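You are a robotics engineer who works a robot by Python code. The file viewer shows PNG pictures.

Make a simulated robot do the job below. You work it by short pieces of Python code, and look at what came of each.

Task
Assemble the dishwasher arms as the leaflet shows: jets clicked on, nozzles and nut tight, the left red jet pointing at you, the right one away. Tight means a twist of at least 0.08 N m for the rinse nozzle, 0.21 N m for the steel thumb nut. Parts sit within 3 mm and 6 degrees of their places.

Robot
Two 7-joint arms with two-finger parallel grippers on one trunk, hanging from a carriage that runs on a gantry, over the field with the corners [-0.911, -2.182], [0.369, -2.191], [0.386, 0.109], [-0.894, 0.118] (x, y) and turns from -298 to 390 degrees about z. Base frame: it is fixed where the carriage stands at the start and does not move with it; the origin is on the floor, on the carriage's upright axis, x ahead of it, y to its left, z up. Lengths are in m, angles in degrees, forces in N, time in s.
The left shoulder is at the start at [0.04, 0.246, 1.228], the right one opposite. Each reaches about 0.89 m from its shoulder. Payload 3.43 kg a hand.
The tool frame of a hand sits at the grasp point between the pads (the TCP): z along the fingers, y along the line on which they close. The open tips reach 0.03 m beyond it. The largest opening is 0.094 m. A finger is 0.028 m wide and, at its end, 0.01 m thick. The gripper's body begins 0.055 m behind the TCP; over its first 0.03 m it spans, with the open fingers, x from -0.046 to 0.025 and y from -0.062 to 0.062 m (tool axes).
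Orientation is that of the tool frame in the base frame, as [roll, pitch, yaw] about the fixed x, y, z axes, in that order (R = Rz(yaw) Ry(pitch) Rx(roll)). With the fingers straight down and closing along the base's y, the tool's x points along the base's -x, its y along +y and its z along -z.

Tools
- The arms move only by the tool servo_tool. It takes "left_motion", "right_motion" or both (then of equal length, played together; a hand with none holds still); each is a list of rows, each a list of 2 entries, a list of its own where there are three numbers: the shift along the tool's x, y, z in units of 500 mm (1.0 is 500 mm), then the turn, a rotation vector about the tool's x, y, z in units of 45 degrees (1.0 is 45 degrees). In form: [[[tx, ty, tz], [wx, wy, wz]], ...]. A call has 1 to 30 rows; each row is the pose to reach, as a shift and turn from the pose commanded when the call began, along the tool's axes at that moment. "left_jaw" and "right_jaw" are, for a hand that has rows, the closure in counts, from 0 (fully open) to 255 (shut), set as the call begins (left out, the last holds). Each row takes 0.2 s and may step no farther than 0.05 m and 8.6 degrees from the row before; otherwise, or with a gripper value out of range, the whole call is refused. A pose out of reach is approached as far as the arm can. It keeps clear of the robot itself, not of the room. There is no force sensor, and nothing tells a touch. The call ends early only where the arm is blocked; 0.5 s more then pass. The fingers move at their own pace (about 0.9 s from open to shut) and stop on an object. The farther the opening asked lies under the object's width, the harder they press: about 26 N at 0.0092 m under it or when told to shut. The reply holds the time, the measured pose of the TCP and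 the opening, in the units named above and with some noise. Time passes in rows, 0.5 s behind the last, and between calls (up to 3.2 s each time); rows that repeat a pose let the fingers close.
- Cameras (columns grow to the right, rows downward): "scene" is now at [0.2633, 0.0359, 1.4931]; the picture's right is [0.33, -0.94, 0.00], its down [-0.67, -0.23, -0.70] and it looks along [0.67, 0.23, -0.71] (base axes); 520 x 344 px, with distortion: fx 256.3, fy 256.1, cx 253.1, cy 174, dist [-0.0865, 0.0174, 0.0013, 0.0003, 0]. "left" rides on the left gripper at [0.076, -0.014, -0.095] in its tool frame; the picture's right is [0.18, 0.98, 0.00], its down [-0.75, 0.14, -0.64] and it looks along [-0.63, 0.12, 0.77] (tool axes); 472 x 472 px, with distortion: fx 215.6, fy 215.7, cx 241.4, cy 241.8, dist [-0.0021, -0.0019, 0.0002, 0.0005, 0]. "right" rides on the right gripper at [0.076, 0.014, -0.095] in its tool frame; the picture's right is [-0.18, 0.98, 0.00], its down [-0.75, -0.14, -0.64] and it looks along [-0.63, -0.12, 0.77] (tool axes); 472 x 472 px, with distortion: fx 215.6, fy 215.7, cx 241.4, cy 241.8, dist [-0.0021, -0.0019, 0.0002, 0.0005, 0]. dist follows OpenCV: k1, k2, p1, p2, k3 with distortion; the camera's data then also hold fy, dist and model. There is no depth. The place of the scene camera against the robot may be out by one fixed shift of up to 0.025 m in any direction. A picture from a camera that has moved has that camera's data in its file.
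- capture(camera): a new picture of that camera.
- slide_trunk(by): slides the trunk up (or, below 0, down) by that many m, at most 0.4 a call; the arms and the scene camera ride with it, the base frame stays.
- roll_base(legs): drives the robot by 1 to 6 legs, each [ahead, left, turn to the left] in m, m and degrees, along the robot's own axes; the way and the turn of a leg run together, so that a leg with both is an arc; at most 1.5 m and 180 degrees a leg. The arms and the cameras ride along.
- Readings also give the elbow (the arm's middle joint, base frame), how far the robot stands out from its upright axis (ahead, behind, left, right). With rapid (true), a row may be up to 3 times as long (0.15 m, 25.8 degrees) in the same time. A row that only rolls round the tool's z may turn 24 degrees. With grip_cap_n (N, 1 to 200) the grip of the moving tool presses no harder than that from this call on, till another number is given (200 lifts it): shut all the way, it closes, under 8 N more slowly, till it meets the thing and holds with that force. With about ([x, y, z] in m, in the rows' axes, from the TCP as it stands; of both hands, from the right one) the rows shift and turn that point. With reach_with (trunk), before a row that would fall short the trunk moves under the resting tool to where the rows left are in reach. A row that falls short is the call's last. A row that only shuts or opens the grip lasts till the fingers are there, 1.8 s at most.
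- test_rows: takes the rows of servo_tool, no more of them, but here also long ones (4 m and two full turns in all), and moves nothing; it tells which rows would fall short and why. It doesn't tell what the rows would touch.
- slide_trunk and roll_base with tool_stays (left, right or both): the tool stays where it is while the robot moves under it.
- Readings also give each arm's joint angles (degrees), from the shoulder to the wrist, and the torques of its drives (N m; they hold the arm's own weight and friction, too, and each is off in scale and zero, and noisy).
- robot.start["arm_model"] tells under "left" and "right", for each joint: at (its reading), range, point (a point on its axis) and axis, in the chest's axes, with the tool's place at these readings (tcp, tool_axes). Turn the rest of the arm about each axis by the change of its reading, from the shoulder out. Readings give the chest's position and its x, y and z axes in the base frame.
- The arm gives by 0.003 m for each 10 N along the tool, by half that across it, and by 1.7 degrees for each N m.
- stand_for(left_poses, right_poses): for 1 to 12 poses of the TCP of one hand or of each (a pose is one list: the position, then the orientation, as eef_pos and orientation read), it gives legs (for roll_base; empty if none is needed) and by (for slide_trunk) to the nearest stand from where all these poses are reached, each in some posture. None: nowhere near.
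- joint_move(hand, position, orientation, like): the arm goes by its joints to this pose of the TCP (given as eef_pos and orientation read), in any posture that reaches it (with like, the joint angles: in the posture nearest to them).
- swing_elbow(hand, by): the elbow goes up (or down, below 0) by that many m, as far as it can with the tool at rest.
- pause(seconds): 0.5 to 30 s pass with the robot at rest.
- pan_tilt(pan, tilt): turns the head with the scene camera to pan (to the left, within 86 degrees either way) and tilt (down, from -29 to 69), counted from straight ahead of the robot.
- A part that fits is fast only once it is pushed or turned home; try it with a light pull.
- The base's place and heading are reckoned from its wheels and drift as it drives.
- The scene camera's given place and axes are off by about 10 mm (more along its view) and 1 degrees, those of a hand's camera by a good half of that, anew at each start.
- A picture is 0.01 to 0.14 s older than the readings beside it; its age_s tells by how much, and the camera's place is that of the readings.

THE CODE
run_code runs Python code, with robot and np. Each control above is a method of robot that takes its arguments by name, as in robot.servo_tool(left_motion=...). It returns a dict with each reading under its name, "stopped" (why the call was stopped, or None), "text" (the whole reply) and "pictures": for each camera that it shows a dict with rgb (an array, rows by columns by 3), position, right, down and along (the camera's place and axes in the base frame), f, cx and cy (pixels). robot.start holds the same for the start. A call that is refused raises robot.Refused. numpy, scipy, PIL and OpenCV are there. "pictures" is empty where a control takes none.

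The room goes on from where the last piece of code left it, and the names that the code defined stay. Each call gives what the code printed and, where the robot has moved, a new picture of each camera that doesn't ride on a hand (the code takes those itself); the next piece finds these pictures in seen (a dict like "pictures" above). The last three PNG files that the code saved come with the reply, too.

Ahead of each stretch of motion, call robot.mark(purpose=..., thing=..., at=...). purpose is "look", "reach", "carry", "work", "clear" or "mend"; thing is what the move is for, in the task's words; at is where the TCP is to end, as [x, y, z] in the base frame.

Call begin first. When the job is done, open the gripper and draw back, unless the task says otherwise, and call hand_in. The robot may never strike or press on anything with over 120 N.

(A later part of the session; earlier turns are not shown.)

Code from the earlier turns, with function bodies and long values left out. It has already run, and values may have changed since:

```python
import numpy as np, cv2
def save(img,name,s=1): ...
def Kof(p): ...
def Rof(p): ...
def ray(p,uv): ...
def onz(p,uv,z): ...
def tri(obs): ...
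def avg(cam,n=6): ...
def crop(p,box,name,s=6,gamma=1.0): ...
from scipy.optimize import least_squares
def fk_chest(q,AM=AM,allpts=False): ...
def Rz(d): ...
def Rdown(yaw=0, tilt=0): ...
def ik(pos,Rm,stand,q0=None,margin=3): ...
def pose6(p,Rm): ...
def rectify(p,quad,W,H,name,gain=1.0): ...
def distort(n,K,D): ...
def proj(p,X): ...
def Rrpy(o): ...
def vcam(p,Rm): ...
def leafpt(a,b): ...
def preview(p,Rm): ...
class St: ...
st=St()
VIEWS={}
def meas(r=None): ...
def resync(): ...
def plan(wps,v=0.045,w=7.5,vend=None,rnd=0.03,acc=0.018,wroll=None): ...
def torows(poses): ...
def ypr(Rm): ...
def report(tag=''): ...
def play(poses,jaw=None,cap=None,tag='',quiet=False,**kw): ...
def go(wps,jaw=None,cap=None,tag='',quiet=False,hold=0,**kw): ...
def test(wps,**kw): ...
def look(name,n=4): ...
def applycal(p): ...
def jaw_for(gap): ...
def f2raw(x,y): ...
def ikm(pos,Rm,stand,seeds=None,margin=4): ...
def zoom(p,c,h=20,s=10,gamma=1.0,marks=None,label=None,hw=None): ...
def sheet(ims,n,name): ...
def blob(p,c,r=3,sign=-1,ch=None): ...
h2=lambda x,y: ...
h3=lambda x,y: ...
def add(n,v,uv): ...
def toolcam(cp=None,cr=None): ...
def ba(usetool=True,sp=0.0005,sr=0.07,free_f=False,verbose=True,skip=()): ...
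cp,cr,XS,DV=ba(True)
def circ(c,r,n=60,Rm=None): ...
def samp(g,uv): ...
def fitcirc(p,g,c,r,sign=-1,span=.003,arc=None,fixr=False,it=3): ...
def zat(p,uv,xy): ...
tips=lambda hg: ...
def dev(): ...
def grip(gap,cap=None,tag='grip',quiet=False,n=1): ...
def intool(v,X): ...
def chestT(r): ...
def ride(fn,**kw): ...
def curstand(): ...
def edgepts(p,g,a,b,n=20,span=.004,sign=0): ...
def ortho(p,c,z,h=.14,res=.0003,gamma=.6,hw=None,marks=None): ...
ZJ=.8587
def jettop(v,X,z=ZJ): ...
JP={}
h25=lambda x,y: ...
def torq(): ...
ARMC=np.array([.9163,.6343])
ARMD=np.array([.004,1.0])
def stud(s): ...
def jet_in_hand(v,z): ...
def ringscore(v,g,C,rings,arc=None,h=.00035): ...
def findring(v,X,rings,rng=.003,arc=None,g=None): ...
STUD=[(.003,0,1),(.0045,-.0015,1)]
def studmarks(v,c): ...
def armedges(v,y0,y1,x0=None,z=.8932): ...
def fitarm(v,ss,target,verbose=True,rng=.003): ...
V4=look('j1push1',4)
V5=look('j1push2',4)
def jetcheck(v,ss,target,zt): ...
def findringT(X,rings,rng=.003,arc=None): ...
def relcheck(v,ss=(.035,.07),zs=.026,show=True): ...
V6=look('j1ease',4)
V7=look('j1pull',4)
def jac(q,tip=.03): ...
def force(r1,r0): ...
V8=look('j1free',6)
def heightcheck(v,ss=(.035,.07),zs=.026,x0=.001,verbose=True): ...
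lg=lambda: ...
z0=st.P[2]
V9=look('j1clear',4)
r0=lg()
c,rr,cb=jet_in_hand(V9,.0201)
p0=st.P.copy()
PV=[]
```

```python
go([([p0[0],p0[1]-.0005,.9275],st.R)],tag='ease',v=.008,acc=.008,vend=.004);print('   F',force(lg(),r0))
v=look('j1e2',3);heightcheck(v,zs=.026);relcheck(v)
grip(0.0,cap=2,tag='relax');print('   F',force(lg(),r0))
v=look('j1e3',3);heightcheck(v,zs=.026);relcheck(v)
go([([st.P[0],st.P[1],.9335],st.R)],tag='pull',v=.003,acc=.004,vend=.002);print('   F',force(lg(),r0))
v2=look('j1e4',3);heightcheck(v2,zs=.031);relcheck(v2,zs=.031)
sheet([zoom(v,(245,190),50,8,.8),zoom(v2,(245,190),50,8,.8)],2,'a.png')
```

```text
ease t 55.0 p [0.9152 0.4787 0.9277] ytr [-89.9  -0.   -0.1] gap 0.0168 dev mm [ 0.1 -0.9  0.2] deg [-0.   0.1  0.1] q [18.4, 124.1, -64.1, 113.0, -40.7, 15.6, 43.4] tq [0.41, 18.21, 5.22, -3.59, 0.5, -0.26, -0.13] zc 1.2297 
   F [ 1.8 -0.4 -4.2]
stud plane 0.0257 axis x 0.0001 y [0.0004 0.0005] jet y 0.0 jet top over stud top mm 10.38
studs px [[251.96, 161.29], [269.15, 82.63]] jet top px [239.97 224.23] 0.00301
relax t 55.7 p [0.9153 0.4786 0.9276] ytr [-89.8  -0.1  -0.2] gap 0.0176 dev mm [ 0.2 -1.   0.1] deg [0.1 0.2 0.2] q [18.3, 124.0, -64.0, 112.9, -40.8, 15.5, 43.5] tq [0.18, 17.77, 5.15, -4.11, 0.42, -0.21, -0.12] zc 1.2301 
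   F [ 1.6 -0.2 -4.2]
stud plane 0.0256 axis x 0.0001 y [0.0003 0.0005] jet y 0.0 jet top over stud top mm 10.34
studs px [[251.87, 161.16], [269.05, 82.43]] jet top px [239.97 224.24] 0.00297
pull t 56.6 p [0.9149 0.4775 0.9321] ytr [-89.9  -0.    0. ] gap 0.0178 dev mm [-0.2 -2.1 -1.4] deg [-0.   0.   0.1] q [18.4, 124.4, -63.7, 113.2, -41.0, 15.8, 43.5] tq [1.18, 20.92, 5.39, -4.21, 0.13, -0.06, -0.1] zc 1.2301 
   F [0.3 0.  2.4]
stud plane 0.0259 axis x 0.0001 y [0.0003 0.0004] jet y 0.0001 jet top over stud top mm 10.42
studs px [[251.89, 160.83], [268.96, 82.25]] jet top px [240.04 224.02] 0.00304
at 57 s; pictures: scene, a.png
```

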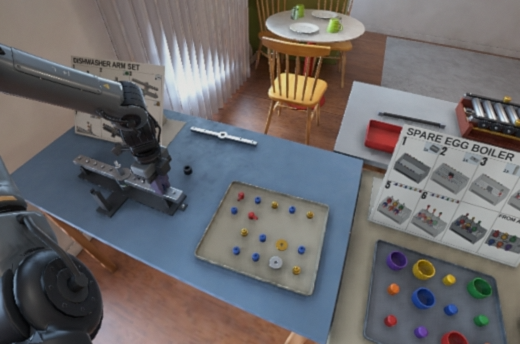

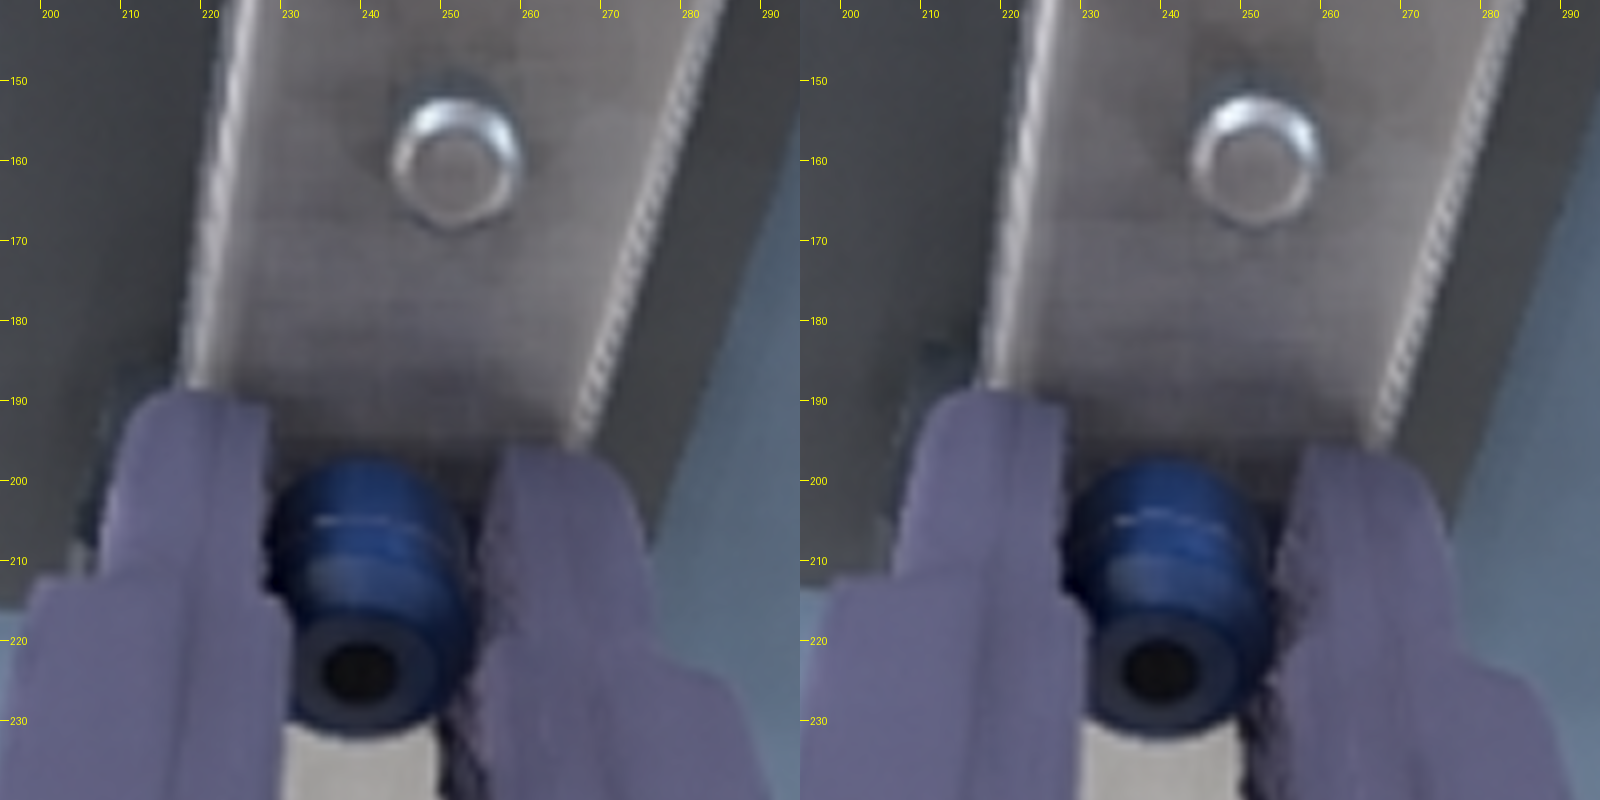

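```python
Y90=Rdown(-90,0)
def release(thing,dz,gap=.034,at=None):
    p=st.P.copy()
    go([([p[0],p[1],p[2]-dz],st.R)],tag='set down',v=.006,acc=.008,vend=.004,quiet=True)
    robot.mark(purpose="clear",thing=thing,at=[p[0],p[1],.975])
    grip(gap,cap=200,tag='open',quiet=True)
def transit_wps(p0,p1,R1,zt=.972,zarr=.93):
    """from over the stand down to the tray, clear of the spindle"""
    if p0[1]>.60:
        w=[([p0[0],p0[1],1.0 if p0[1]<.73 else .975],st.R),([p0[0],min(p0[1],.70),1.005],st.R),([.912,.58,1.005],R1)]
    else: w=[([p0[0],p0[1],zt],st.R)]
    w+=[([(p1[0]+.915)/2,.38,zt],R1),([p1[0],p1[1]+.004,zarr],R1)]
    return w
def pick(name,J,thing="blue jet",R1=Y90,zg=.8765,gap=.036,ztop=ZJ):
    robot.mark(purpose="reach",thing=thing,at=[J[0],J[1],zg])
    w=transit_wps(st.P,J,R1)+[([J[0],J[1],zg+.02],R1),([J[0],J[1],zg],R1)]
    go(w,jaw=jaw_for(gap),tag='to '+name,rnd=.024,acc=.016,vend=.004)
    v=look(name+'at',3)
    return v
def carry_wps(p0,s_,zh,R1,z1=.972):
    w=[([p0[0],p0[1],.93],st.R),([(p0[0]+.915)/2,.37,z1],R1)]
    if s_[1]>.60: w+=[([.912,.58,1.005],R1),([s_[0],min(s_[1],.70),1.005],R1)]
    if s_[1]<.60 or s_[1]>.73: w+=[([s_[0],s_[1]-.003,z1],R1)]
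    return w+[([s_[0],s_[1],zh+.012],R1),([s_[0],s_[1],zh],R1)]
release("blue jet",.005)
v=look('j1done',3);heightcheck(v,zs=.026)
JS={n:XS[n]+[-.002,-.0026,0] for n in('b1','b2','b4','b5','b6','b7')};JS['b6']=JP['b6'];JS['b7']=JP['b7']
v=pick('b6',JS['b6'])
c,rr,e=jettop(v,JS['b6']);print(c,rr,e,intool(v,c).round(4))
sheet([zoom(VIEWS['j1done'],(245,190),60,6,.8),zoom(v,(245,200),60,6,.8)],2,'a.png')
```

```text
stud plane 0.0254 axis x -0.0001 y [0.0006 0.0007] jet y 0.0003 jet top over stud top mm 10.3
to b6 t 60.1 p [0.958  0.2658 0.8739] ytr [-89.9  -0.3   0.1] gap 0.0363 dev mm [ 1.7 -2.5 -2.6] deg [ 0.3 -0.1  0.1] q [-36.8, 108.5, 7.0, 111.0, -56.1, 3.1, 67.3] tq [8.76, 13.81, 6.6, -1.75, 0.03, -0.21, -0.1] zc 1.2277 
[0.95634005 0.26920362 0.8587    ] 0.002909041436819675 0.0706614159971453 [ 0.0033 -0.0017  0.0152]
at 60 s; pictures: scene, a.png
```

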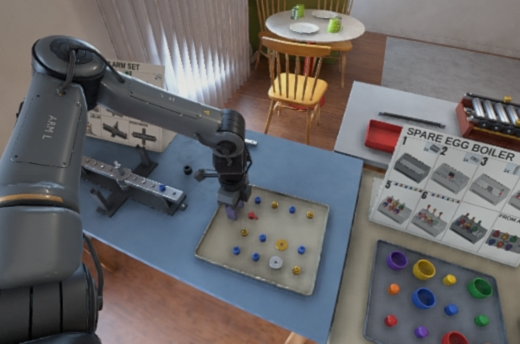

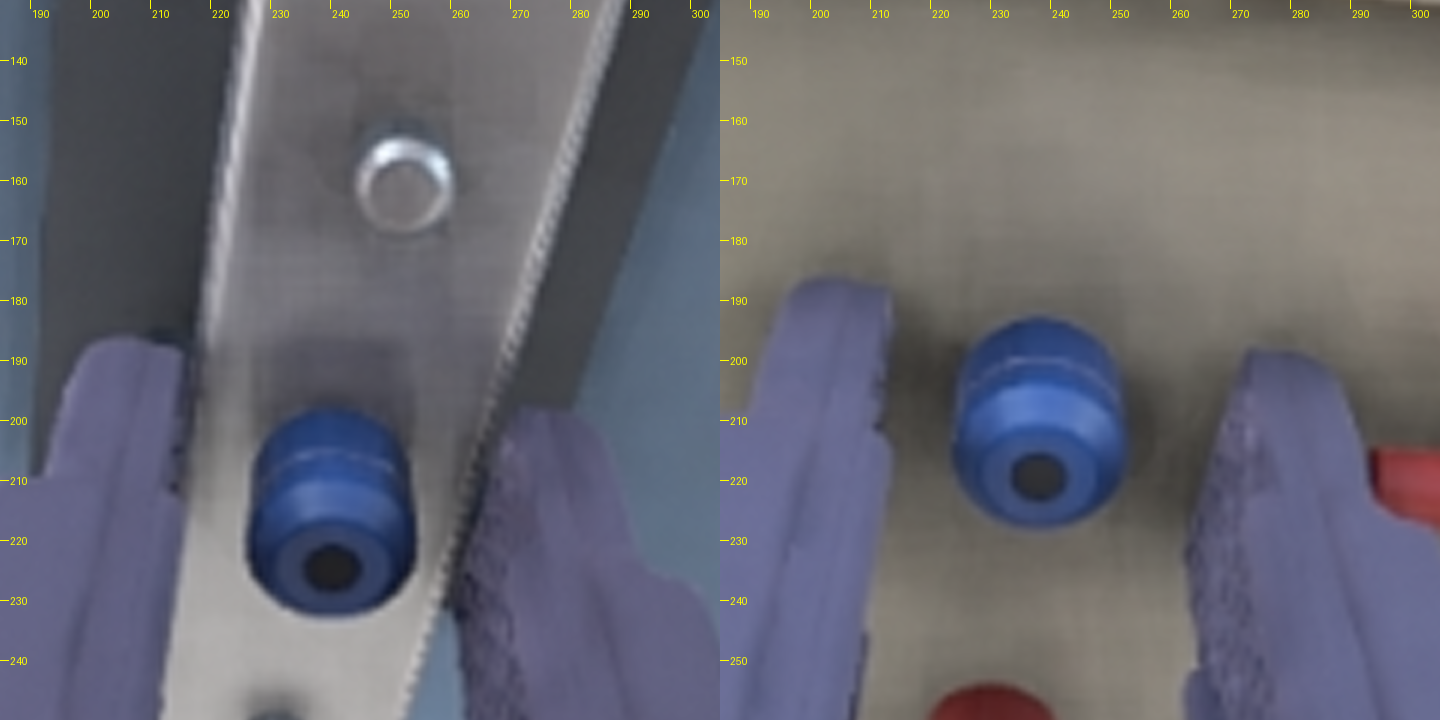

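```python
def jetdepth(v,z):
    T2=toolcam();f=v['f32'];uv=blob(T2|{'f32':f},proj(T2,[0.001,0,z]),7,-1,2);c,rr,e=fitcirc(T2,f[...,2],onz(T2,uv,z),.003,1,.0015)
    gb=(f[...,2]-f[...,0])
    arc=lambda a:(abs(a-90)<22)|(abs(a-270)<22)
    E=[]
    for sg in(-1,1):
        t=np.linspace(.006,.012,61);pts=c+np.array([0,0,.0065])+t[:,None]*[0,sg,0]
        pr=np.mean([samp(gb,proj(T2,pts+[0,0,dz])) for dz in(-.002,-.001,0,.001,.002)],0)
        d=np.clip(-np.gradient(pr),0,None);wt=np.clip(d-.4*d.max(),0,None);E.append((wt*t).sum()/wt.sum())
    return round(rr,5),np.round(E,5),round(sum(E),5)
print(jetdepth(VIEWS['j1done'],.0151),jetdepth(V8,.0201),jetdepth(v,.0152),jetdepth(v,.0172))
grip(0.0)
zt=st.r['left_eef_pos'][2]-ZJ
v=look('b6grip',3);print(zt,jet_in_hand(v,zt))
def hubfit(v):
    c,rr,e=fitcirc(v,v['f32'].mean(2),np.r_[ARMC,.8975],.026,-1,.004,arc=lambda a:(abs(a-180)<45)|(a<45)|(a>315)|(abs(a-270)<45));return c,rr,e
def locate(v,s,ss,hub=False,verbose=True):
    """place of stud s (top), from neighbours ss on the arm"""
    o=v['position'];obs=[]
    for q in ss: obs.append((q,findring(v,stud(q),STUD,.004)[0],1.0))
    kp=[]
    if hub:
        c,rr,e=hubfit(v);obs.append((0,c,1.0));kp.append((rr/.0261-1)/.004)
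    def f(x):
        k=1+x[2];res=[x[2]/.008]+([(x[2]/.004-kp[0])] if hub else [])
        for q,c,w_ in obs:
            cc=o+(c-o)/k;res+=list((cc[:2]-(x[:2]+ARMD*(q-s)))/.00015)
        return np.array(res)
    x=least_squares(f,np.r_[stud(s)[:2],0],x_scale=1e-3).x;z=o[2]+(.9015-o[2])/(1+x[2])
    if verbose: print('  locate',[(q,((c-stud(q))[:2]*1e3).round(1).tolist()) for q,c,_ in obs],'k',round(x[2],4),'res',np.abs(f(x)).max().round(1),'->',np.r_[x[:2],z].round(4))
    return np.r_[x[:2],z],obs
def offset(v,s,ss,zt,hub=False):
    tg,obs=locate(v,s,ss,hub);c,rr,cb=jet_in_hand(v,zt);tilt=(cb-c)[:2]
    jb=v['tcp']+v['Rt']@np.r_[(c[:2]+cb[:2])/2,zt+.018];e=tg-jb
    print('  in hand',c.round(4),'tilt mm',(tilt*1e3).round(2),'err',(e*1e3).round(2));return e,obs
def carry(s,zt,thing="blue jet",R1=Y90,clear=.006):
    c,rr,cb=jet_in_hand(VIEWS[list(VIEWS)[-1]],zt);s_=stud(s)-R1@[c[0],c[1],0]+BIAS
    robot.mark(purpose="carry",thing=thing,at=[s_[0],s_[1],.8945+.018+zt])
    go(carry_wps(st.P,s_,.9025+clear+.018+zt,R1),tag='hover',rnd=.024,acc=.016,vend=.003)
    return look(f'hov{s}',5)
BIAS=np.array([0,.001,0])
v=carry(-.12,zt)
e,obs=offset(v,-.12,[-.085,-.05],zt)
sheet([zoom(v,(245,150),110,4,.8,sum([studmarks(v,c) for _,c,_ in obs],[]))],1,'a.png')
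```

```text
(np.float64(0.00299), array([0.00843, 0.00873]), np.float64(0.01716)) (np.float64(0.00296), array([0.00836, 0.00863]), np.float64(0.01699)) (np.float64(0.00291), array([0.00859, 0.00913]), np.float64(0.01772)) (np.float64(0.00297), array([0.00876, 0.0093 ]), np.float64(0.01805))
grip t 60.8 p [0.9578 0.2663 0.8739] ytr [-89.8  -0.2   0.1] gap 0.017 dev mm [ 1.5 -2.  -2.6] deg [ 0.2 -0.1  0.2] q [-36.6, 108.4, 6.8, 111.1, -56.1, 3.0, 67.2] tq [7.95, 15.03, 6.7, -2.24, 0.07, -0.11, -0.13] zc 1.2277 
0.015199999999999991 (array([ 0.00340147, -0.0000153 ,  0.0152    ]), np.float64(0.003004883000440032), array([0.00299906, 0.00000685, 0.0319    ]))
hover t 63.2 p [0.9163 0.5111 0.9397] ytr [-90.   -0.1  -0.3] gap 0.0169 dev mm [ 0.5 -0.8 -2. ] deg [0.1 0.3 0. ] q [19.6, 126.4, -67.4, 109.9, -39.8, 19.5, 39.2] tq [0.09, 20.07, 5.37, -4.51, 0.06, -0.17, -0.05] zc 1.2286 
  locate [(-0.085, [0.0, -1.9]), (-0.05, [-0.2, -1.9])] k -0.0011 res 0.6 -> [0.9157 0.5124 0.9014]
  in hand [ 0.0035 -0.      0.0152] tilt mm [-0.34 -0.18] err [-0.28 -2.09 -5.15]
at 63 s; pictures: scene, a.png
```

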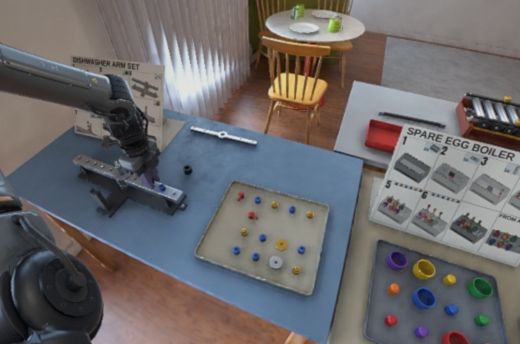

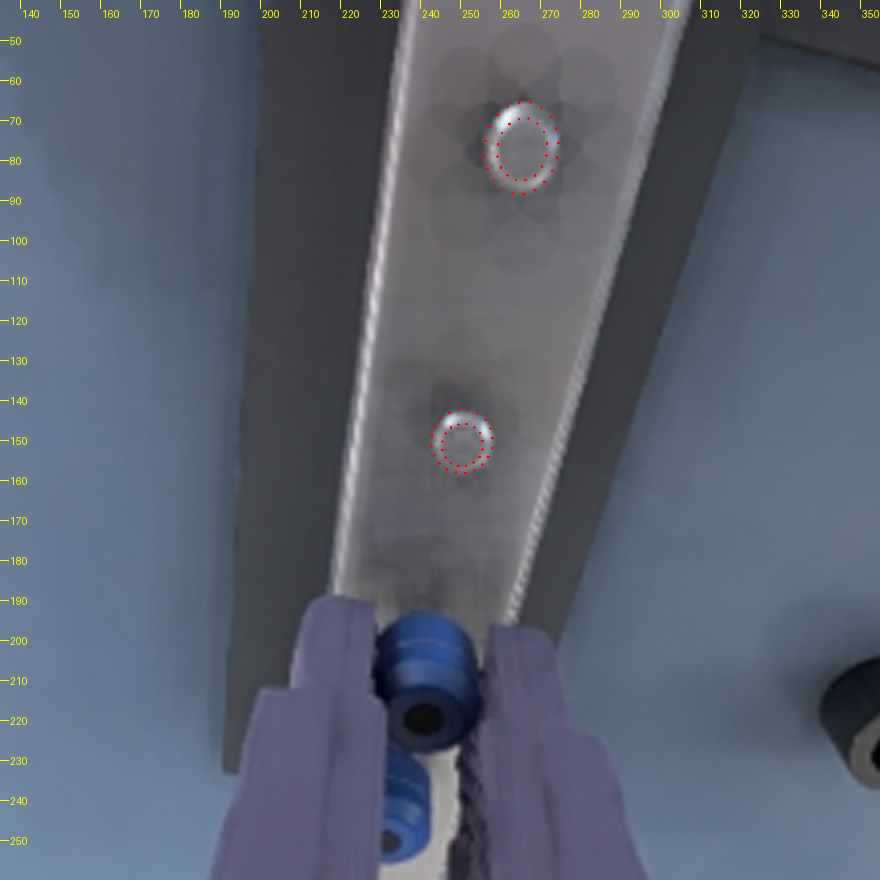

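```python
def armwidth(v,z,xs=(.03,.06),y0=0.0):
    T2=toolcam();g=v['f32'].mean(2)
    E=[edgepts(T2,g,[xs[0],y0+sg*.0165,z],[xs[1],y0+sg*.0165,z],span=.0025,sign=-sg) for sg in(-1,1)]
    return np.median(E[1][:,1])-np.median(E[0][:,1])
def jetpx(v,zt):
    T2=toolcam();c=jet_in_hand(v,zt)[0];return proj(T2,c)
LAT=np.array([-.25,-.08])
def align(s,ss,zt,e,hub=False,tol=.0012):
    for it in range(3):
        if np.hypot(*e[:2])<tol: break
        dz=-max(0,min(-e[2]-.002,.004))
        go([(st.P+[e[0],e[1],dz],st.R)],tag='align',v=.005,acc=.006,vend=.003,quiet=True)
        v=look(f'al{s}',4);e,obs=offset(v,s,ss,zt,hub)
    return e
def press(s,ss,zt,e,hub=False,thing="blue jet",ov=.0062,xs=(.03,.06)):
    r0=lg();p=st.P+[e[0],e[1],0];zc=p[2]+e[2];zs=zc-.0078
    robot.mark(purpose="work",thing=thing,at=[p[0],p[1],zs])
    go([([p[0],p[1],zc+.0015],st.R),([p[0],p[1],zs],st.R),([p[0]+LAT[0]*ov,p[1]+LAT[1]*ov,zs-ov],st.R)],tag='press',v=.005,acc=.005,vend=.0025,rnd=.001)
    F=force(lg(),r0);va=look(f'pr{s}',4);zr=st.r['left_eef_pos'][2];print('  F',F)
    ea,_=offset(va,s,ss,zt,hub)
    if ea[2]<.005 and zr-(zs)>.004:
        print('NOT ON THE STUD');return False,0
    go([([p[0],p[1],zr+.0052],st.R)],tag='pull',v=.005,acc=.006,vend=.002)
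    vb=look(f'pu{s}',4);rise=st.r['left_eef_pos'][2]-zr;eb,_=offset(vb,s,ss,zt,hub)
    za=zt+.0185;wa,wb=armwidth(va,za,xs),armwidth(vb,za,xs);rec=(wa/wb-1)*(za+.092)
    dj=jetpx(vb,zt)-jetpx(va,zt);print('  F',force(lg(),r0),'hand rose',round(rise*1e3,1),'arm fell back mm',round(rec*1e3,1),'jet px shift',dj.round(2),'widths',round(wa,4),round(wb,4))
    sheet([zoom(va,(245,170),90,4,.8),zoom(vb,(245,170),90,4,.8)],2,'a.png')
    return rec-(-dj[1])*.001<.0013,rise
print(armwidth(VIEWS['j1ease'],.0335),armwidth(VIEWS['j1pull'],.0335),armwidth(VIEWS['j1e3'],.0335),armwidth(VIEWS['j1e4'],.0335))
e=align(-.12,[-.085,-.05],zt,e)
ok,rise=press(-.12,[-.085,-.05],zt,e);print(ok)
```

```text
0.03241482204131657 0.031111829498150133 0.03244511860956766 0.03233051448057013
  locate [(-0.085, [-1.3, -3.3]), (-0.05, [-1.4, -2.8])] k 0.0095 res 1.2 -> [0.9144 0.5114 0.9027]
  in hand [ 0.0035 -0.      0.0152] tilt mm [-0.31 -0.18] err [-0.45 -0.19 -4.18]
press t 64.7 p [0.9157 0.5089 0.9288] ytr [-89.7  -0.3  -0.3] gap 0.0169 dev mm [ 2.1 -0.2  8.4] deg [0.3 0.3 0.3] q [19.3, 124.7, -67.8, 109.8, -39.4, 17.8, 39.6] tq [-2.01, 11.85, 2.91, -4.32, 0.94, -1.06, -0.12] zc 1.2295 
  F [  5.2   1.2 -21.5]
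  locate [(-0.085, [-0.2, -2.7]), (-0.05, [-0.3, -2.3])] k 0.0072 res 0.9 -> [0.9154 0.512  0.9024]
  in hand [ 0.0035 -0.0001  0.0152] tilt mm [-0.4  -0.01] err [ 0.01 -0.36  6.74]
pull t 65.7 p [0.9151 0.5099 0.9319] ytr [-89.9  -0.1  -0.3] gap 0.0169 dev mm [-0.   0.3 -2.1] deg [0.1 0.3 0.1] q [19.4, 125.2, -67.6, 109.7, -39.6, 18.5, 39.5] tq [0.96, 19.83, 7.39, -4.09, 0.71, 0.47, -0.09] zc 1.2284 
  locate [(-0.085, [-0.3, -2.5]), (-0.05, [-0.4, -1.4])] k 0.0204 res 2.6 -> [0.9152 0.5127 0.904 ]
  in hand [ 0.0034 -0.      0.0152] tilt mm [-0.36  0.05] err [ 0.27 -0.46  5.24]
  F [ 0.3 -3.7  4.5] hand rose 3.1 arm fell back mm 0.1 jet px shift [0.04 0.05] widths 0.0325 0.0325
True
at 66 s; pictures: scene, a.png
```

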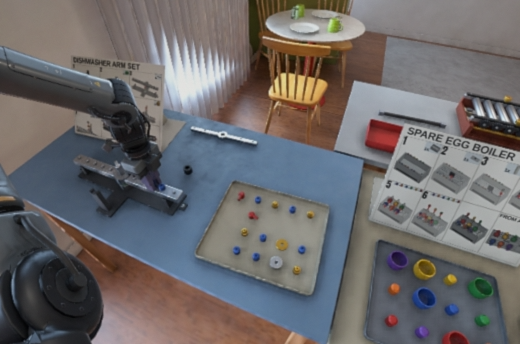

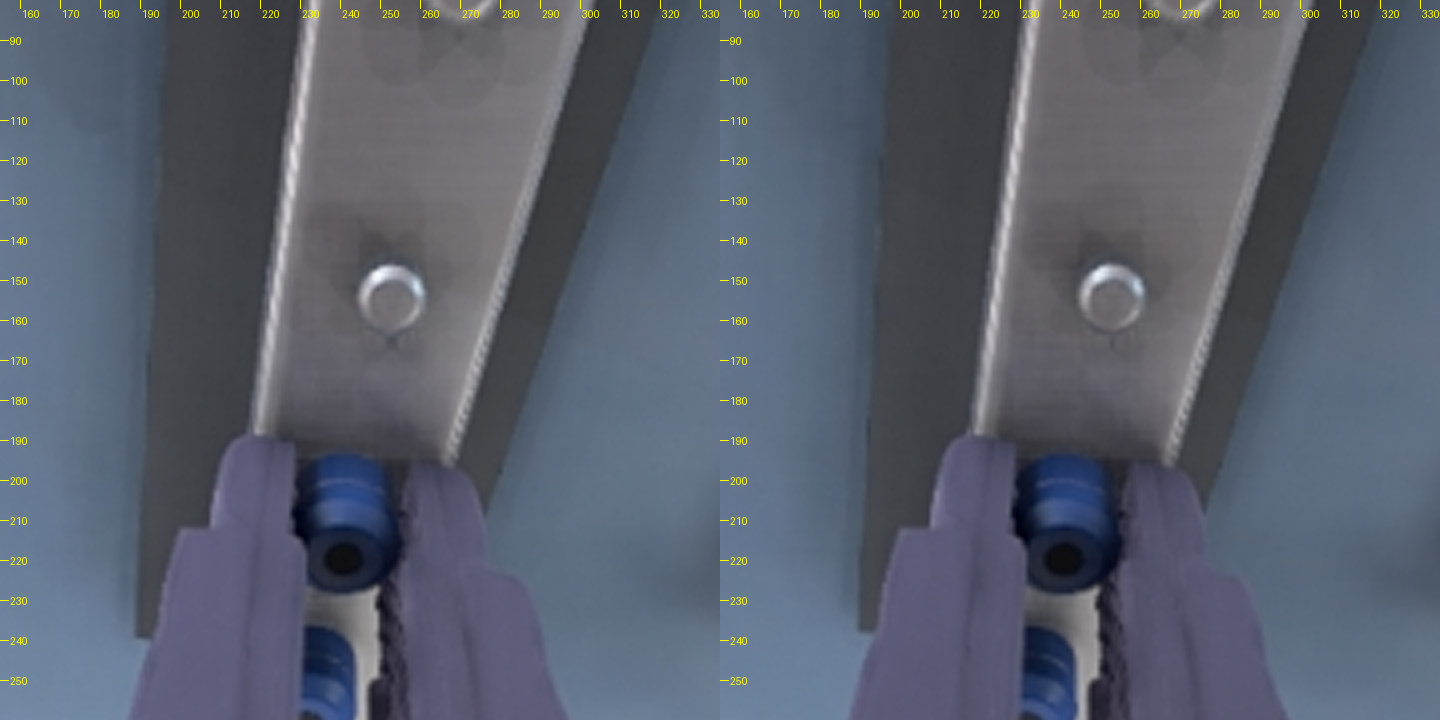

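```python
PB=np.array([-.001,.0015,.0015])   # tracking offset seen at the tray
def do_jet(name,s,ss,hub=False,xs=(.03,.06)):
    global zt,e,v,BIAS
    v=pick(name,JS[name]+PB*[1,1,0],zg=.8765+PB[2])
    c,rr,_=jettop(v,JS[name]);ct=intool(v,c);print('  jet',c.round(4),round(rr,4),'in tool',ct.round(4))
    assert .0026<rr<.0034 and abs(ct[0])<.006 and abs(ct[1])<.006
    grip(0.0,quiet=True);assert .016<st.r['left_finger_gap']<.0185
    zt=st.r['left_eef_pos'][2]-ZJ;look(name+'grip',3)
    v=carry(s,zt)
    e,obs=offset(v,s,ss,zt,hub)
    sheet([zoom(v,(245,150),110,4,.8,sum([studmarks(v,c) if q else [proj(v,circ(c,.026))] for q,c,_ in obs],[]))],1,'b.png')
    BIAS=BIAS+np.r_[e[:2],0]*.6
def finish(s,ss,hub=False,xs=(.03,.06)):
    global e,ok,rise
    assert np.hypot(*e[:2])<.005 and -.010<e[2]<-.001
    e=align(s,ss,zt,e,hub)
    ok,rise=press(s,ss,zt,e,hub,xs=xs);print('FAST' if ok else 'LOOSE')
release("blue jet",rise+.0005)
BIAS=np.array([0,-.0005,.001])
do_jet('b1',-.085,[-.05],hub=True)
```

```text
to b1 t 70.0 p [0.8467 0.2105 0.8774] ytr [-89.9  -0.   -0.3] gap 0.0363 dev mm [ 3.  -0.1 -0.6] deg [-0.   0.3  0.1] q [-42.0, 113.7, 12.0, 131.4, -54.2, -6.4, 88.6] tq [8.04, 10.43, 5.57, -0.21, 0.01, -0.21, -0.13] zc 1.2279 
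  jet [0.8454 0.212  0.8587] 0.003 in tool [ 0.0015 -0.0012  0.0187]
hover t 73.8 p [0.9164 0.5464 0.9448] ytr [-89.8  -0.   -0.1] gap 0.017 dev mm [ 0.5 -1.3 -0.4] deg [-0.   0.1  0.2] q [21.7, 126.5, -71.3, 105.5, -39.6, 22.1, 34.4] tq [-0.21, 20.25, 5.25, -4.63, -0.04, -0.17, -0.08] zc 1.2284 
  locate [(-0.05, [-1.1, -1.7]), (0, [-1.2, -1.4])] k 0.0032 res 0.4 -> [0.9147 0.5478 0.9019]
  in hand [0.0012 0.0001 0.0187] tilt mm [-0.17 -0.37] err [-1.49  0.31 -6.16]
at 74 s; pictures: scene, b.png
```

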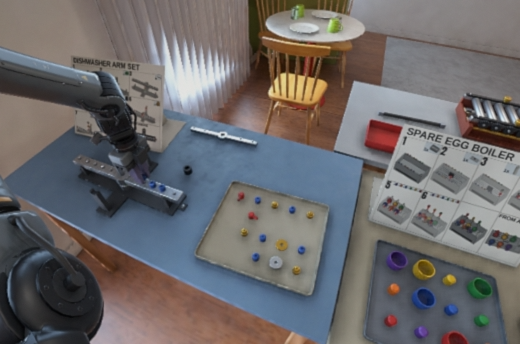

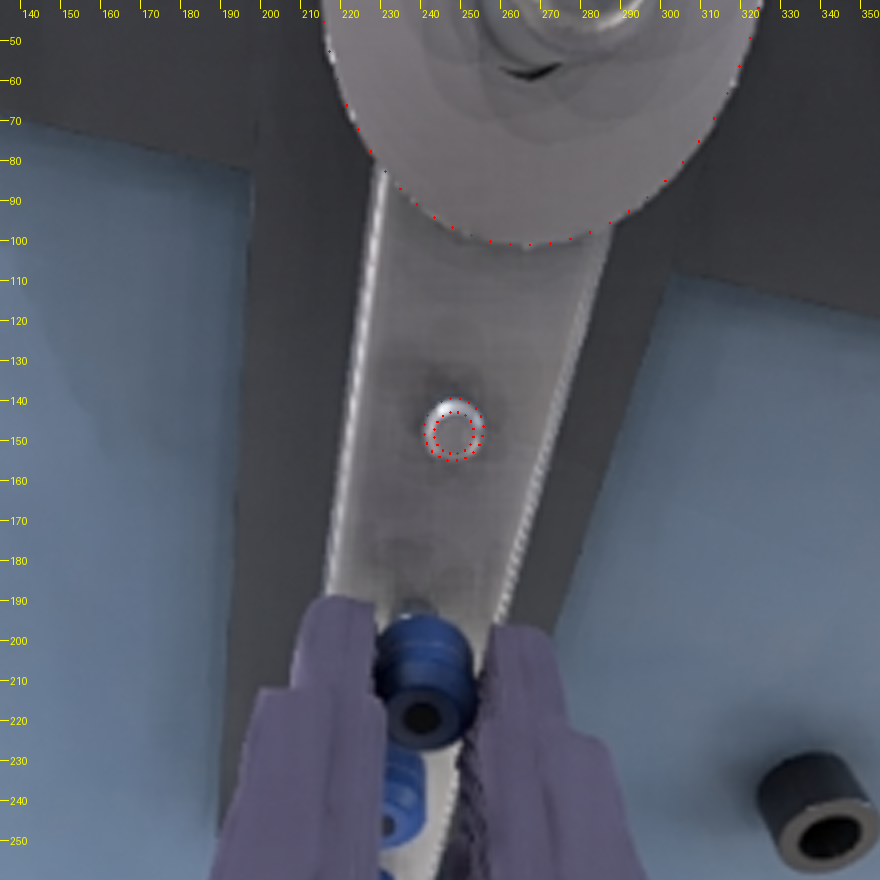

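```python
finish(-.085,[-.05],hub=True,xs=(.025,.052))
```

```text
locate [(-0.05, [-0.1, -0.5]), (0, [-0.3, -0.1])] k 0.0054 res 0.7 -> [0.9157 0.5491 0.9022]
  in hand [0.0012 0.0001 0.0187] tilt mm [-0.13 -0.31] err [-0.23  0.66 -1.5 ]
press t 75.3 p [0.9147 0.5464 0.9304] ytr [-89.8   0.1  -0.1] gap 0.017 dev mm [ 2.1 -1.8  4.7] deg [-0.1  0.1  0.2] q [21.9, 125.0, -72.9, 105.2, -38.4, 20.8, 34.4] tq [-2.69, 14.62, 1.66, -4.76, 0.1, -1.37, -0.01] zc 1.2291 
  F [  3.2   4.5 -19.3]
  locate [(-0.05, [-1.2, -1.7]), (0, [-1.4, -1.7])] k 0.0001 res 0.7 -> [0.9146 0.5476 0.9015]
  in hand [0.0012 0.0001 0.0187] tilt mm [-0.23 -0.16] err [0.02 0.18 7.82]
pull t 76.2 p [0.9145 0.548  0.934 ] ytr [-89.8   0.1  -0.1] gap 0.017 dev mm [ 0.3 -0.7 -1.6] deg [-0.1  0.1  0.2] q [21.9, 125.3, -72.7, 105.0, -38.5, 21.3, 34.2] tq [0.01, 22.05, 4.99, -5.82, 0.08, -0.13, -0.12] zc 1.2288 
  locate [(-0.05, [-1.0, -1.3]), (0, [-1.1, 0.2])] k 0.0241 res 3.0 -> [0.9146 0.5491 0.9044]
  in hand [0.0012 0.0001 0.0187] tilt mm [-0.23 -0.19] err [0.13 0.04 7.12]
  F [0.1 0.4 2.5] hand rose 3.6 arm fell back mm -0.2 jet px shift [ 0.07 -0.01] widths 0.0328 0.0328
FAST
at 76 s; pictures: scene, a.png
```

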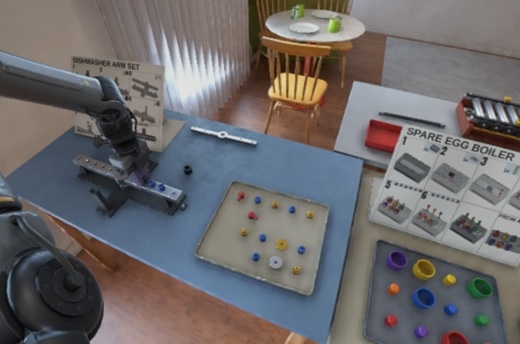

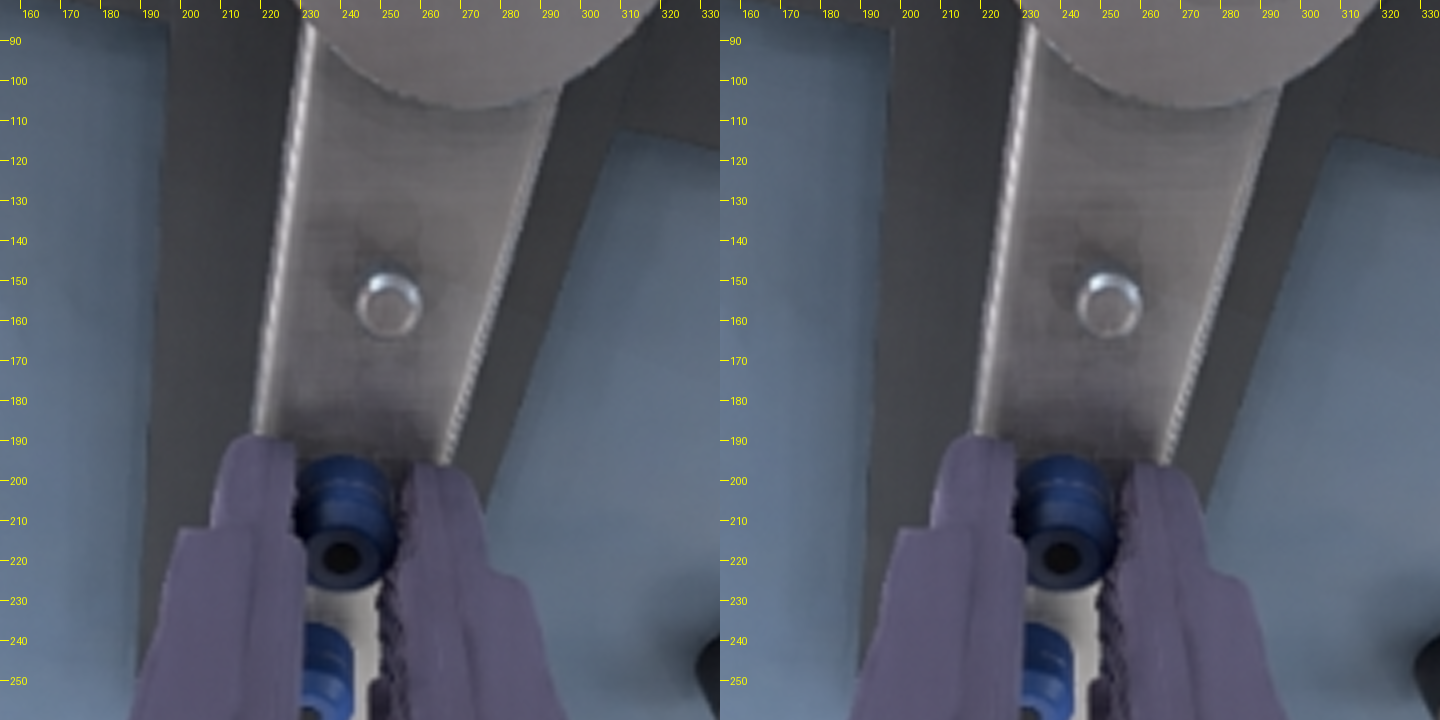

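```python
release("blue jet",rise+.0005)
BIAS=np.array([-.0007,-.0003,.0005])
do_jet('b7',-.05,[],hub=True)
print(hubfit(v),armwidth(v,zt+.0185+.014,(.016,.026)))
```

```text
to b7 t 80.3 p [1.0168 0.2186 0.8784] ytr [-89.8  -0.2   0. ] gap 0.0363 dev mm [ 1.  -0.6  0.4] deg [0.2 0.  0.2] q [-51.6, 123.3, 15.1, 98.7, -46.8, 14.0, 72.0] tq [11.89, 10.06, 5.76, -4.0, 0.14, -0.18, -0.13] zc 1.2284 
  jet [1.0154 0.2204 0.8587] 0.003 in tool [ 0.0017 -0.0014  0.0197]
hover t 84.1 p [0.9166 0.5821 0.9456] ytr [-89.8  -0.2   0.1] gap 0.0171 dev mm [ 1.4 -0.9 -0.4] deg [ 0.2 -0.1  0.2] q [20.5, 126.8, -75.0, 101.0, -36.2, 25.3, 31.2] tq [-1.56, 21.56, 5.05, -5.12, -0.02, -0.2, -0.03] zc 1.2294 
  locate [(0, [0.0, -0.4])] k 0.0034 res 0.4 -> [0.9161 0.584  0.902 ]
  in hand [0.0012 0.0002 0.0195] tilt mm [-0.08 -0.3 ] err [-0.66  0.61 -6.15]
(array([0.91630889, 0.63389557, 0.8975    ]), np.float64(0.026209374559220393), 0.5234830190165433) 0.03294295701001084
at 84 s; pictures: scene, b.png
```

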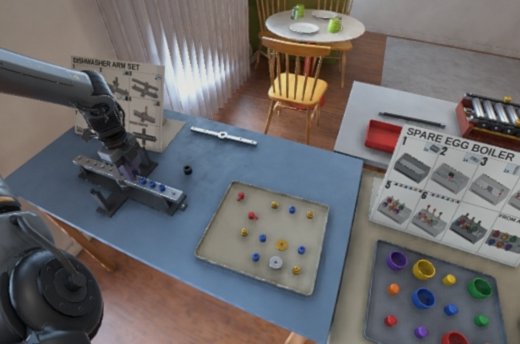

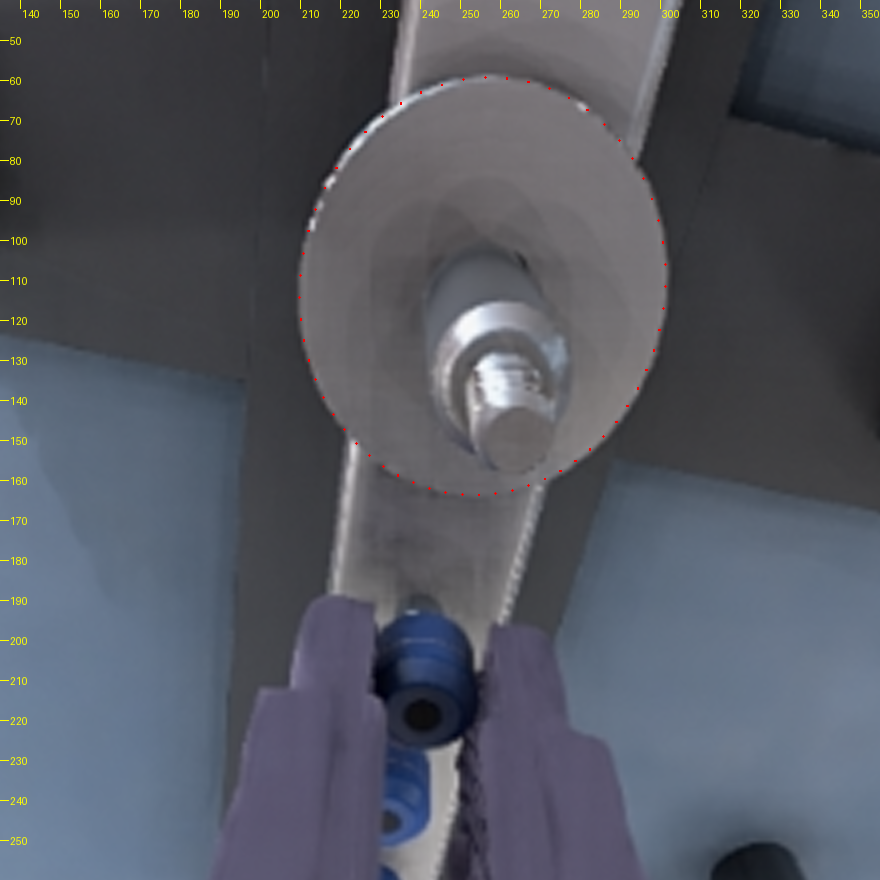

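```python
finish(-.05,[],hub=True,xs=(.078,.088))
```

```text
press t 85.4 p [0.9138 0.5812 0.9304] ytr [-89.8  -0.2   0.1] gap 0.0171 dev mm [ 0.8 -1.9  4.5] deg [ 0.2 -0.1  0.2] q [20.7, 125.1, -76.3, 100.7, -35.0, 23.8, 31.4] tq [-2.16, 15.18, 1.75, -3.93, 0.25, -0.66, -0.06] zc 1.2297 
  F [  1.9   1.7 -16.9]
  locate [(0, [-2.2, -1.5])] k -0.0018 res 0.2 -> [0.9139 0.5827 0.9013]
  in hand [0.0012 0.0002 0.0195] tilt mm [-0.15 -0.35] err [0.01 0.32 8.38]
pull t 86.4 p [0.9154 0.5806 0.9329] ytr [-89.8  -0.    0. ] gap 0.0171 dev mm [ 0.9 -3.  -2.7] deg [ 0.  -0.   0.2] q [20.7, 125.3, -76.1, 100.6, -35.3, 24.3, 31.2] tq [-0.45, 23.34, 4.98, -6.57, 0.01, -0.13, -0.1] zc 1.2293 
  locate [(0, [-0.3, -2.6])] k 0.0109 res 1.4 -> [0.9156 0.5819 0.9028]
  in hand [0.0011 0.0002 0.0195] tilt mm [-0.12 -0.19] err [0.07 0.25 7.43]
  F [-0.   0.2  4.2] hand rose 2.5 arm fell back mm 0.8 jet px shift [0.04 0.03] widths 0.0333 0.0331
FAST
at 86 s; pictures: scene, a.png
```

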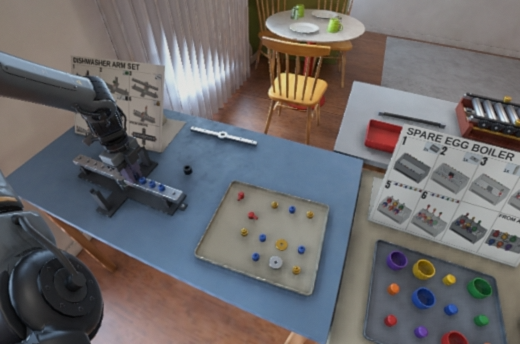

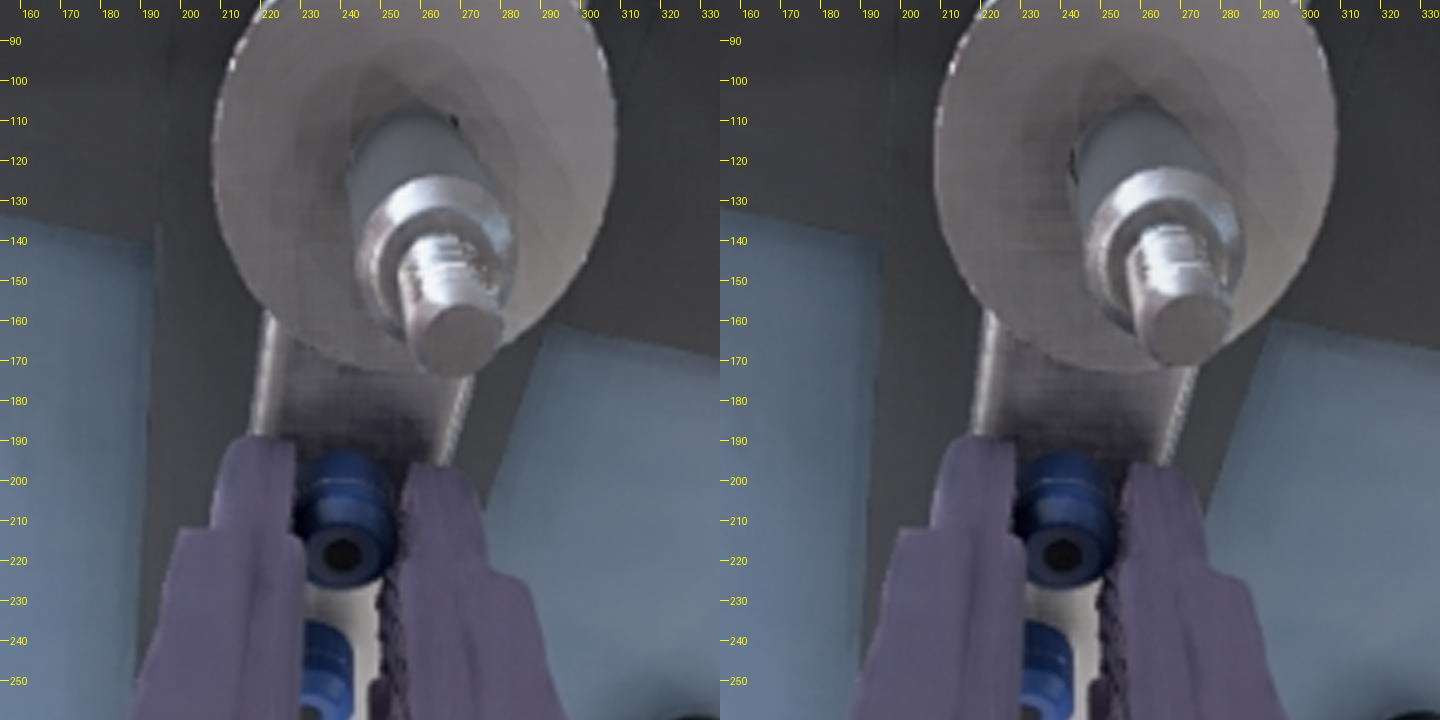

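```python
def shift(va,vb,box):
    x0,y0,x1,y1=box;a=va['f32'].mean(2).astype(np.float32);b=vb['f32'].mean(2).astype(np.float32)
    m=cv2.matchTemplate(cv2.resize(b[y0-5:y1+5,x0-5:x1+5],None,fx=8,fy=8,interpolation=cv2.INTER_CUBIC),cv2.resize(a[y0:y1,x0:x1],None,fx=8,fy=8,interpolation=cv2.INTER_CUBIC),cv2.TM_CCOEFF_NORMED)
    j,i=np.unravel_index(m.argmax(),m.shape);return (i-40)/8,(j-40)/8,round(float(m.max()),2)
for s in(-.12,-.085,-.05): print(s,'neighbour jet shift px',shift(VIEWS[f'pr{s}'],VIEWS[f'pu{s}'],(233,232,246,266)))
print('spindle',shift(VIEWS['pr-0.05'],VIEWS['pu-0.05'],(252,138,282,168)))
ZH=1.012
def transit_wps(p0,p1,R1,zt=.972,zarr=.93):
    if p0[1]>.60:
        w=[([p0[0],p0[1],ZH],st.R)] if p0[1]<.73 else [([p0[0],p0[1],.975],st.R),([p0[0],.69,ZH],st.R)]
        w+=[([.914,.585,ZH],st.R)]
    else: w=[([p0[0],p0[1],zt],st.R)]
    return w+[([(p1[0]+.915)/2,.38,zt],R1),([p1[0],p1[1]+.004,zarr],R1)]
def carry_wps(p0,s_,zh,R1,z1=.975):
    w=[([p0[0],p0[1],.93],st.R),([(p0[0]+.915)/2,.37,z1],R1)]
    if s_[1]>.60: w+=[([.914,.585,ZH],R1),([s_[0],min(s_[1],.70),ZH],R1)]
    if s_[1]<.60 or s_[1]>.73: w+=[([s_[0],s_[1]-.003,z1],R1)]
    return w+[([s_[0],s_[1],zh+.012],R1),([s_[0],s_[1],zh],R1)]
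release("blue jet",rise+.0005)
do_jet('b4',.05,[.085,.12])
```

```text
-0.12 neighbour jet shift px (np.float64(0.0), np.float64(0.25), 1.0)
-0.085 neighbour jet shift px (np.float64(-0.125), np.float64(0.125), 1.0)
-0.05 neighbour jet shift px (np.float64(0.0), np.float64(0.0), 1.0)
spindle (np.float64(2.0), np.float64(-2.375), 0.96)
to b4 t 91.1 p [0.9053 0.16   0.8757] ytr [-89.8  -0.2   0.1] gap 0.0362 dev mm [ 1.7 -0.6 -2.3] deg [ 0.2 -0.1  0.2] q [-51.8, 126.4, 19.4, 119.1, -47.1, 2.2, 90.7] tq [11.85, 7.91, 5.59, -1.77, 0.11, -0.2, -0.14] zc 1.2289 
  jet [0.9051 0.1616 0.8587] 0.003 in tool [ 0.0016 -0.0002  0.017 ]
hover t 95.8 p [0.9165 0.6823 0.9434] ytr [-89.8  -0.2   0.1] gap 0.017 dev mm [ 1.3 -0.8 -0.1] deg [ 0.2 -0.1  0.2] q [23.4, 122.0, -85.1, 83.2, -34.3, 34.6, 19.8] tq [-3.34, 23.27, 3.89, -6.76, 0.09, -0.05, -0.11] zc 1.2294 
  locate [(0.085, [0.2, -0.8]), (0.12, [0.1, -0.2])] k 0.0111 res 1.4 -> [0.9165 0.684  0.903 ]
  in hand [0.0015 0.0002 0.017 ] tilt mm [-0.19 -0.16] err [-0.13  0.25 -5.44]
at 96 s; pictures: scene, b.png
```

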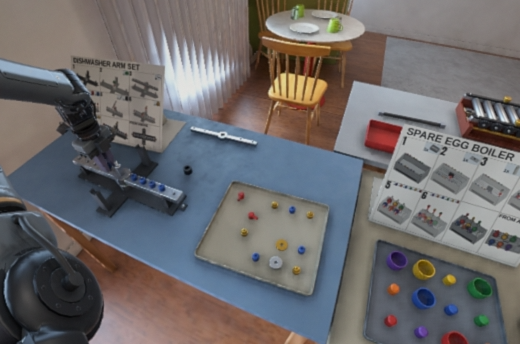

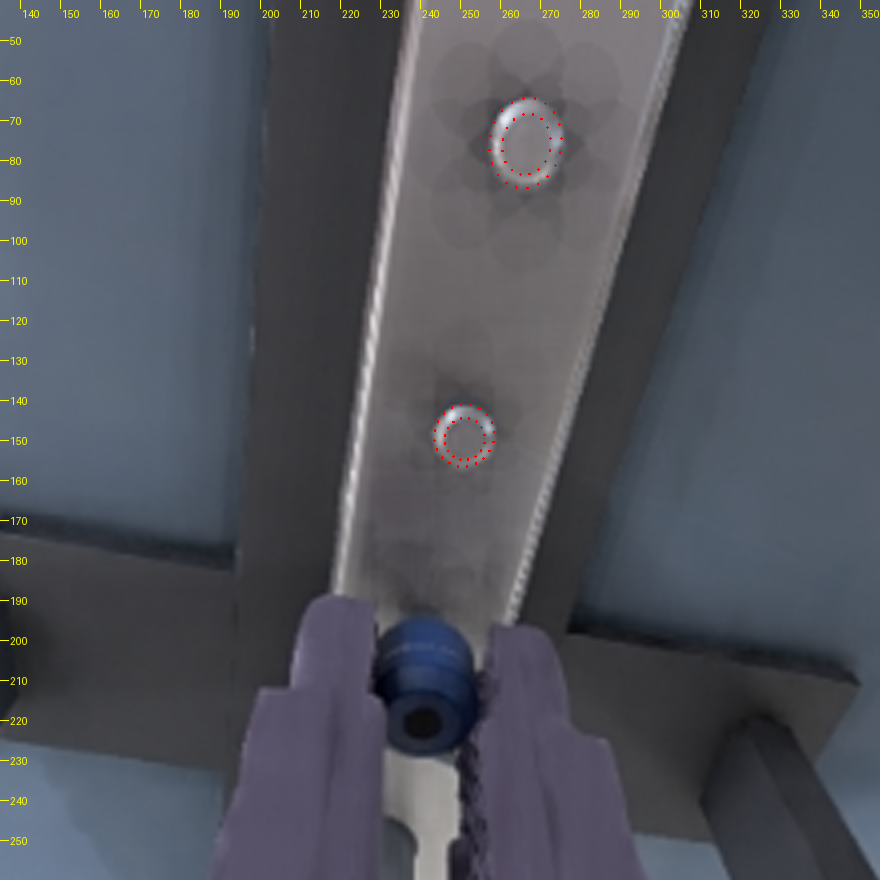

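```python
def press(s,ss,zt,e,hub=False,thing="blue jet",ov=.0062,xs=(.03,.06)):
    r0=lg();p=st.P+[e[0],e[1],0];zc=p[2]+e[2];zs=zc-.0078
    robot.mark(purpose="work",thing=thing,at=[p[0],p[1],zs])
    go([([p[0],p[1],zc+.0015],st.R),([p[0],p[1],zs],st.R),([p[0]+LAT[0]*ov,p[1]+LAT[1]*ov,zs-ov],st.R)],tag='press',v=.005,acc=.005,vend=.0025,rnd=.001)
    F=force(lg(),r0);va=look(f'pr{s}',4);zr=st.r['left_eef_pos'][2];print('  F',F)
    ea,_=offset(va,s,ss,zt,hub)
    if ea[2]<.005 and zr-(zs)>.004:
        print('NOT ON THE STUD');return False,0
    go([([p[0],p[1],zr+.0058],st.R)],tag='pull',v=.005,acc=.006,vend=.002)
    vb=look(f'pu{s}',4);rise=st.r['left_eef_pos'][2]-zr
    za=zt+.0185;wa,wb=armwidth(va,za,xs),armwidth(vb,za,xs);rec=(wa/wb-1)*(za+.092)
    dj=jetpx(vb,zt)-jetpx(va,zt);print('  F',force(lg(),r0),'hand rose',round(rise*1e3,1),'arm fell back mm',round(rec*1e3,1),'jet px shift',dj.round(2),'far side px',shift(va,vb,(233,232,246,266)),'near stud px',shift(va,vb,(240,140,264,168)))
    sheet([zoom(va,(245,170),90,4,.8),zoom(vb,(245,170),90,4,.8)],2,'a.png')
    return rec-(-dj[1])*.001<.0013,rise
LAT=np.array([-.22,-.12])
finish(.05,[.085,.12])
```

```text
press t 96.9 p [0.9165 0.6822 0.9294] ytr [-89.7  -0.3   0.3] gap 0.017 dev mm [ 2.8 -0.4  5.3] deg [ 0.3 -0.3  0.3] q [24.1, 120.6, -86.3, 83.0, -33.2, 33.3, 20.3] tq [-2.56, 18.15, 2.6, -4.51, 0.28, -0.12, -0.08] zc 1.2296 
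  F [  0.8   0.  -10.7]
  locate [(0.085, [0.4, -0.7]), (0.12, [0.3, -0.3])] k 0.0072 res 0.9 -> [0.9167 0.684  0.9024]
  in hand [0.0014 0.0001 0.017 ] tilt mm [-0.22 -0.17] err [0.01 0.25 7.95]
pull t 97.8 p [0.9154 0.6814 0.9328] ytr [-89.8  -0.2   0.2] gap 0.017 dev mm [ 0.3 -1.9 -2.4] deg [ 0.2 -0.2  0.2] q [23.8, 121.0, -85.9, 83.0, -33.6, 33.8, 20.0] tq [-2.63, 25.96, 3.6, -7.92, -0.07, -0.16, -0.09] zc 1.2292 
  F [-0.5  0.8  4.3] hand rose 3.4 arm fell back mm -0.6 jet px shift [0.05 0.07] far side px (np.float64(0.125), np.float64(-0.125), 0.99) near stud px (np.float64(0.0), np.float64(0.25), 0.99)
FAST
at 98 s; pictures: scene, a.png
```

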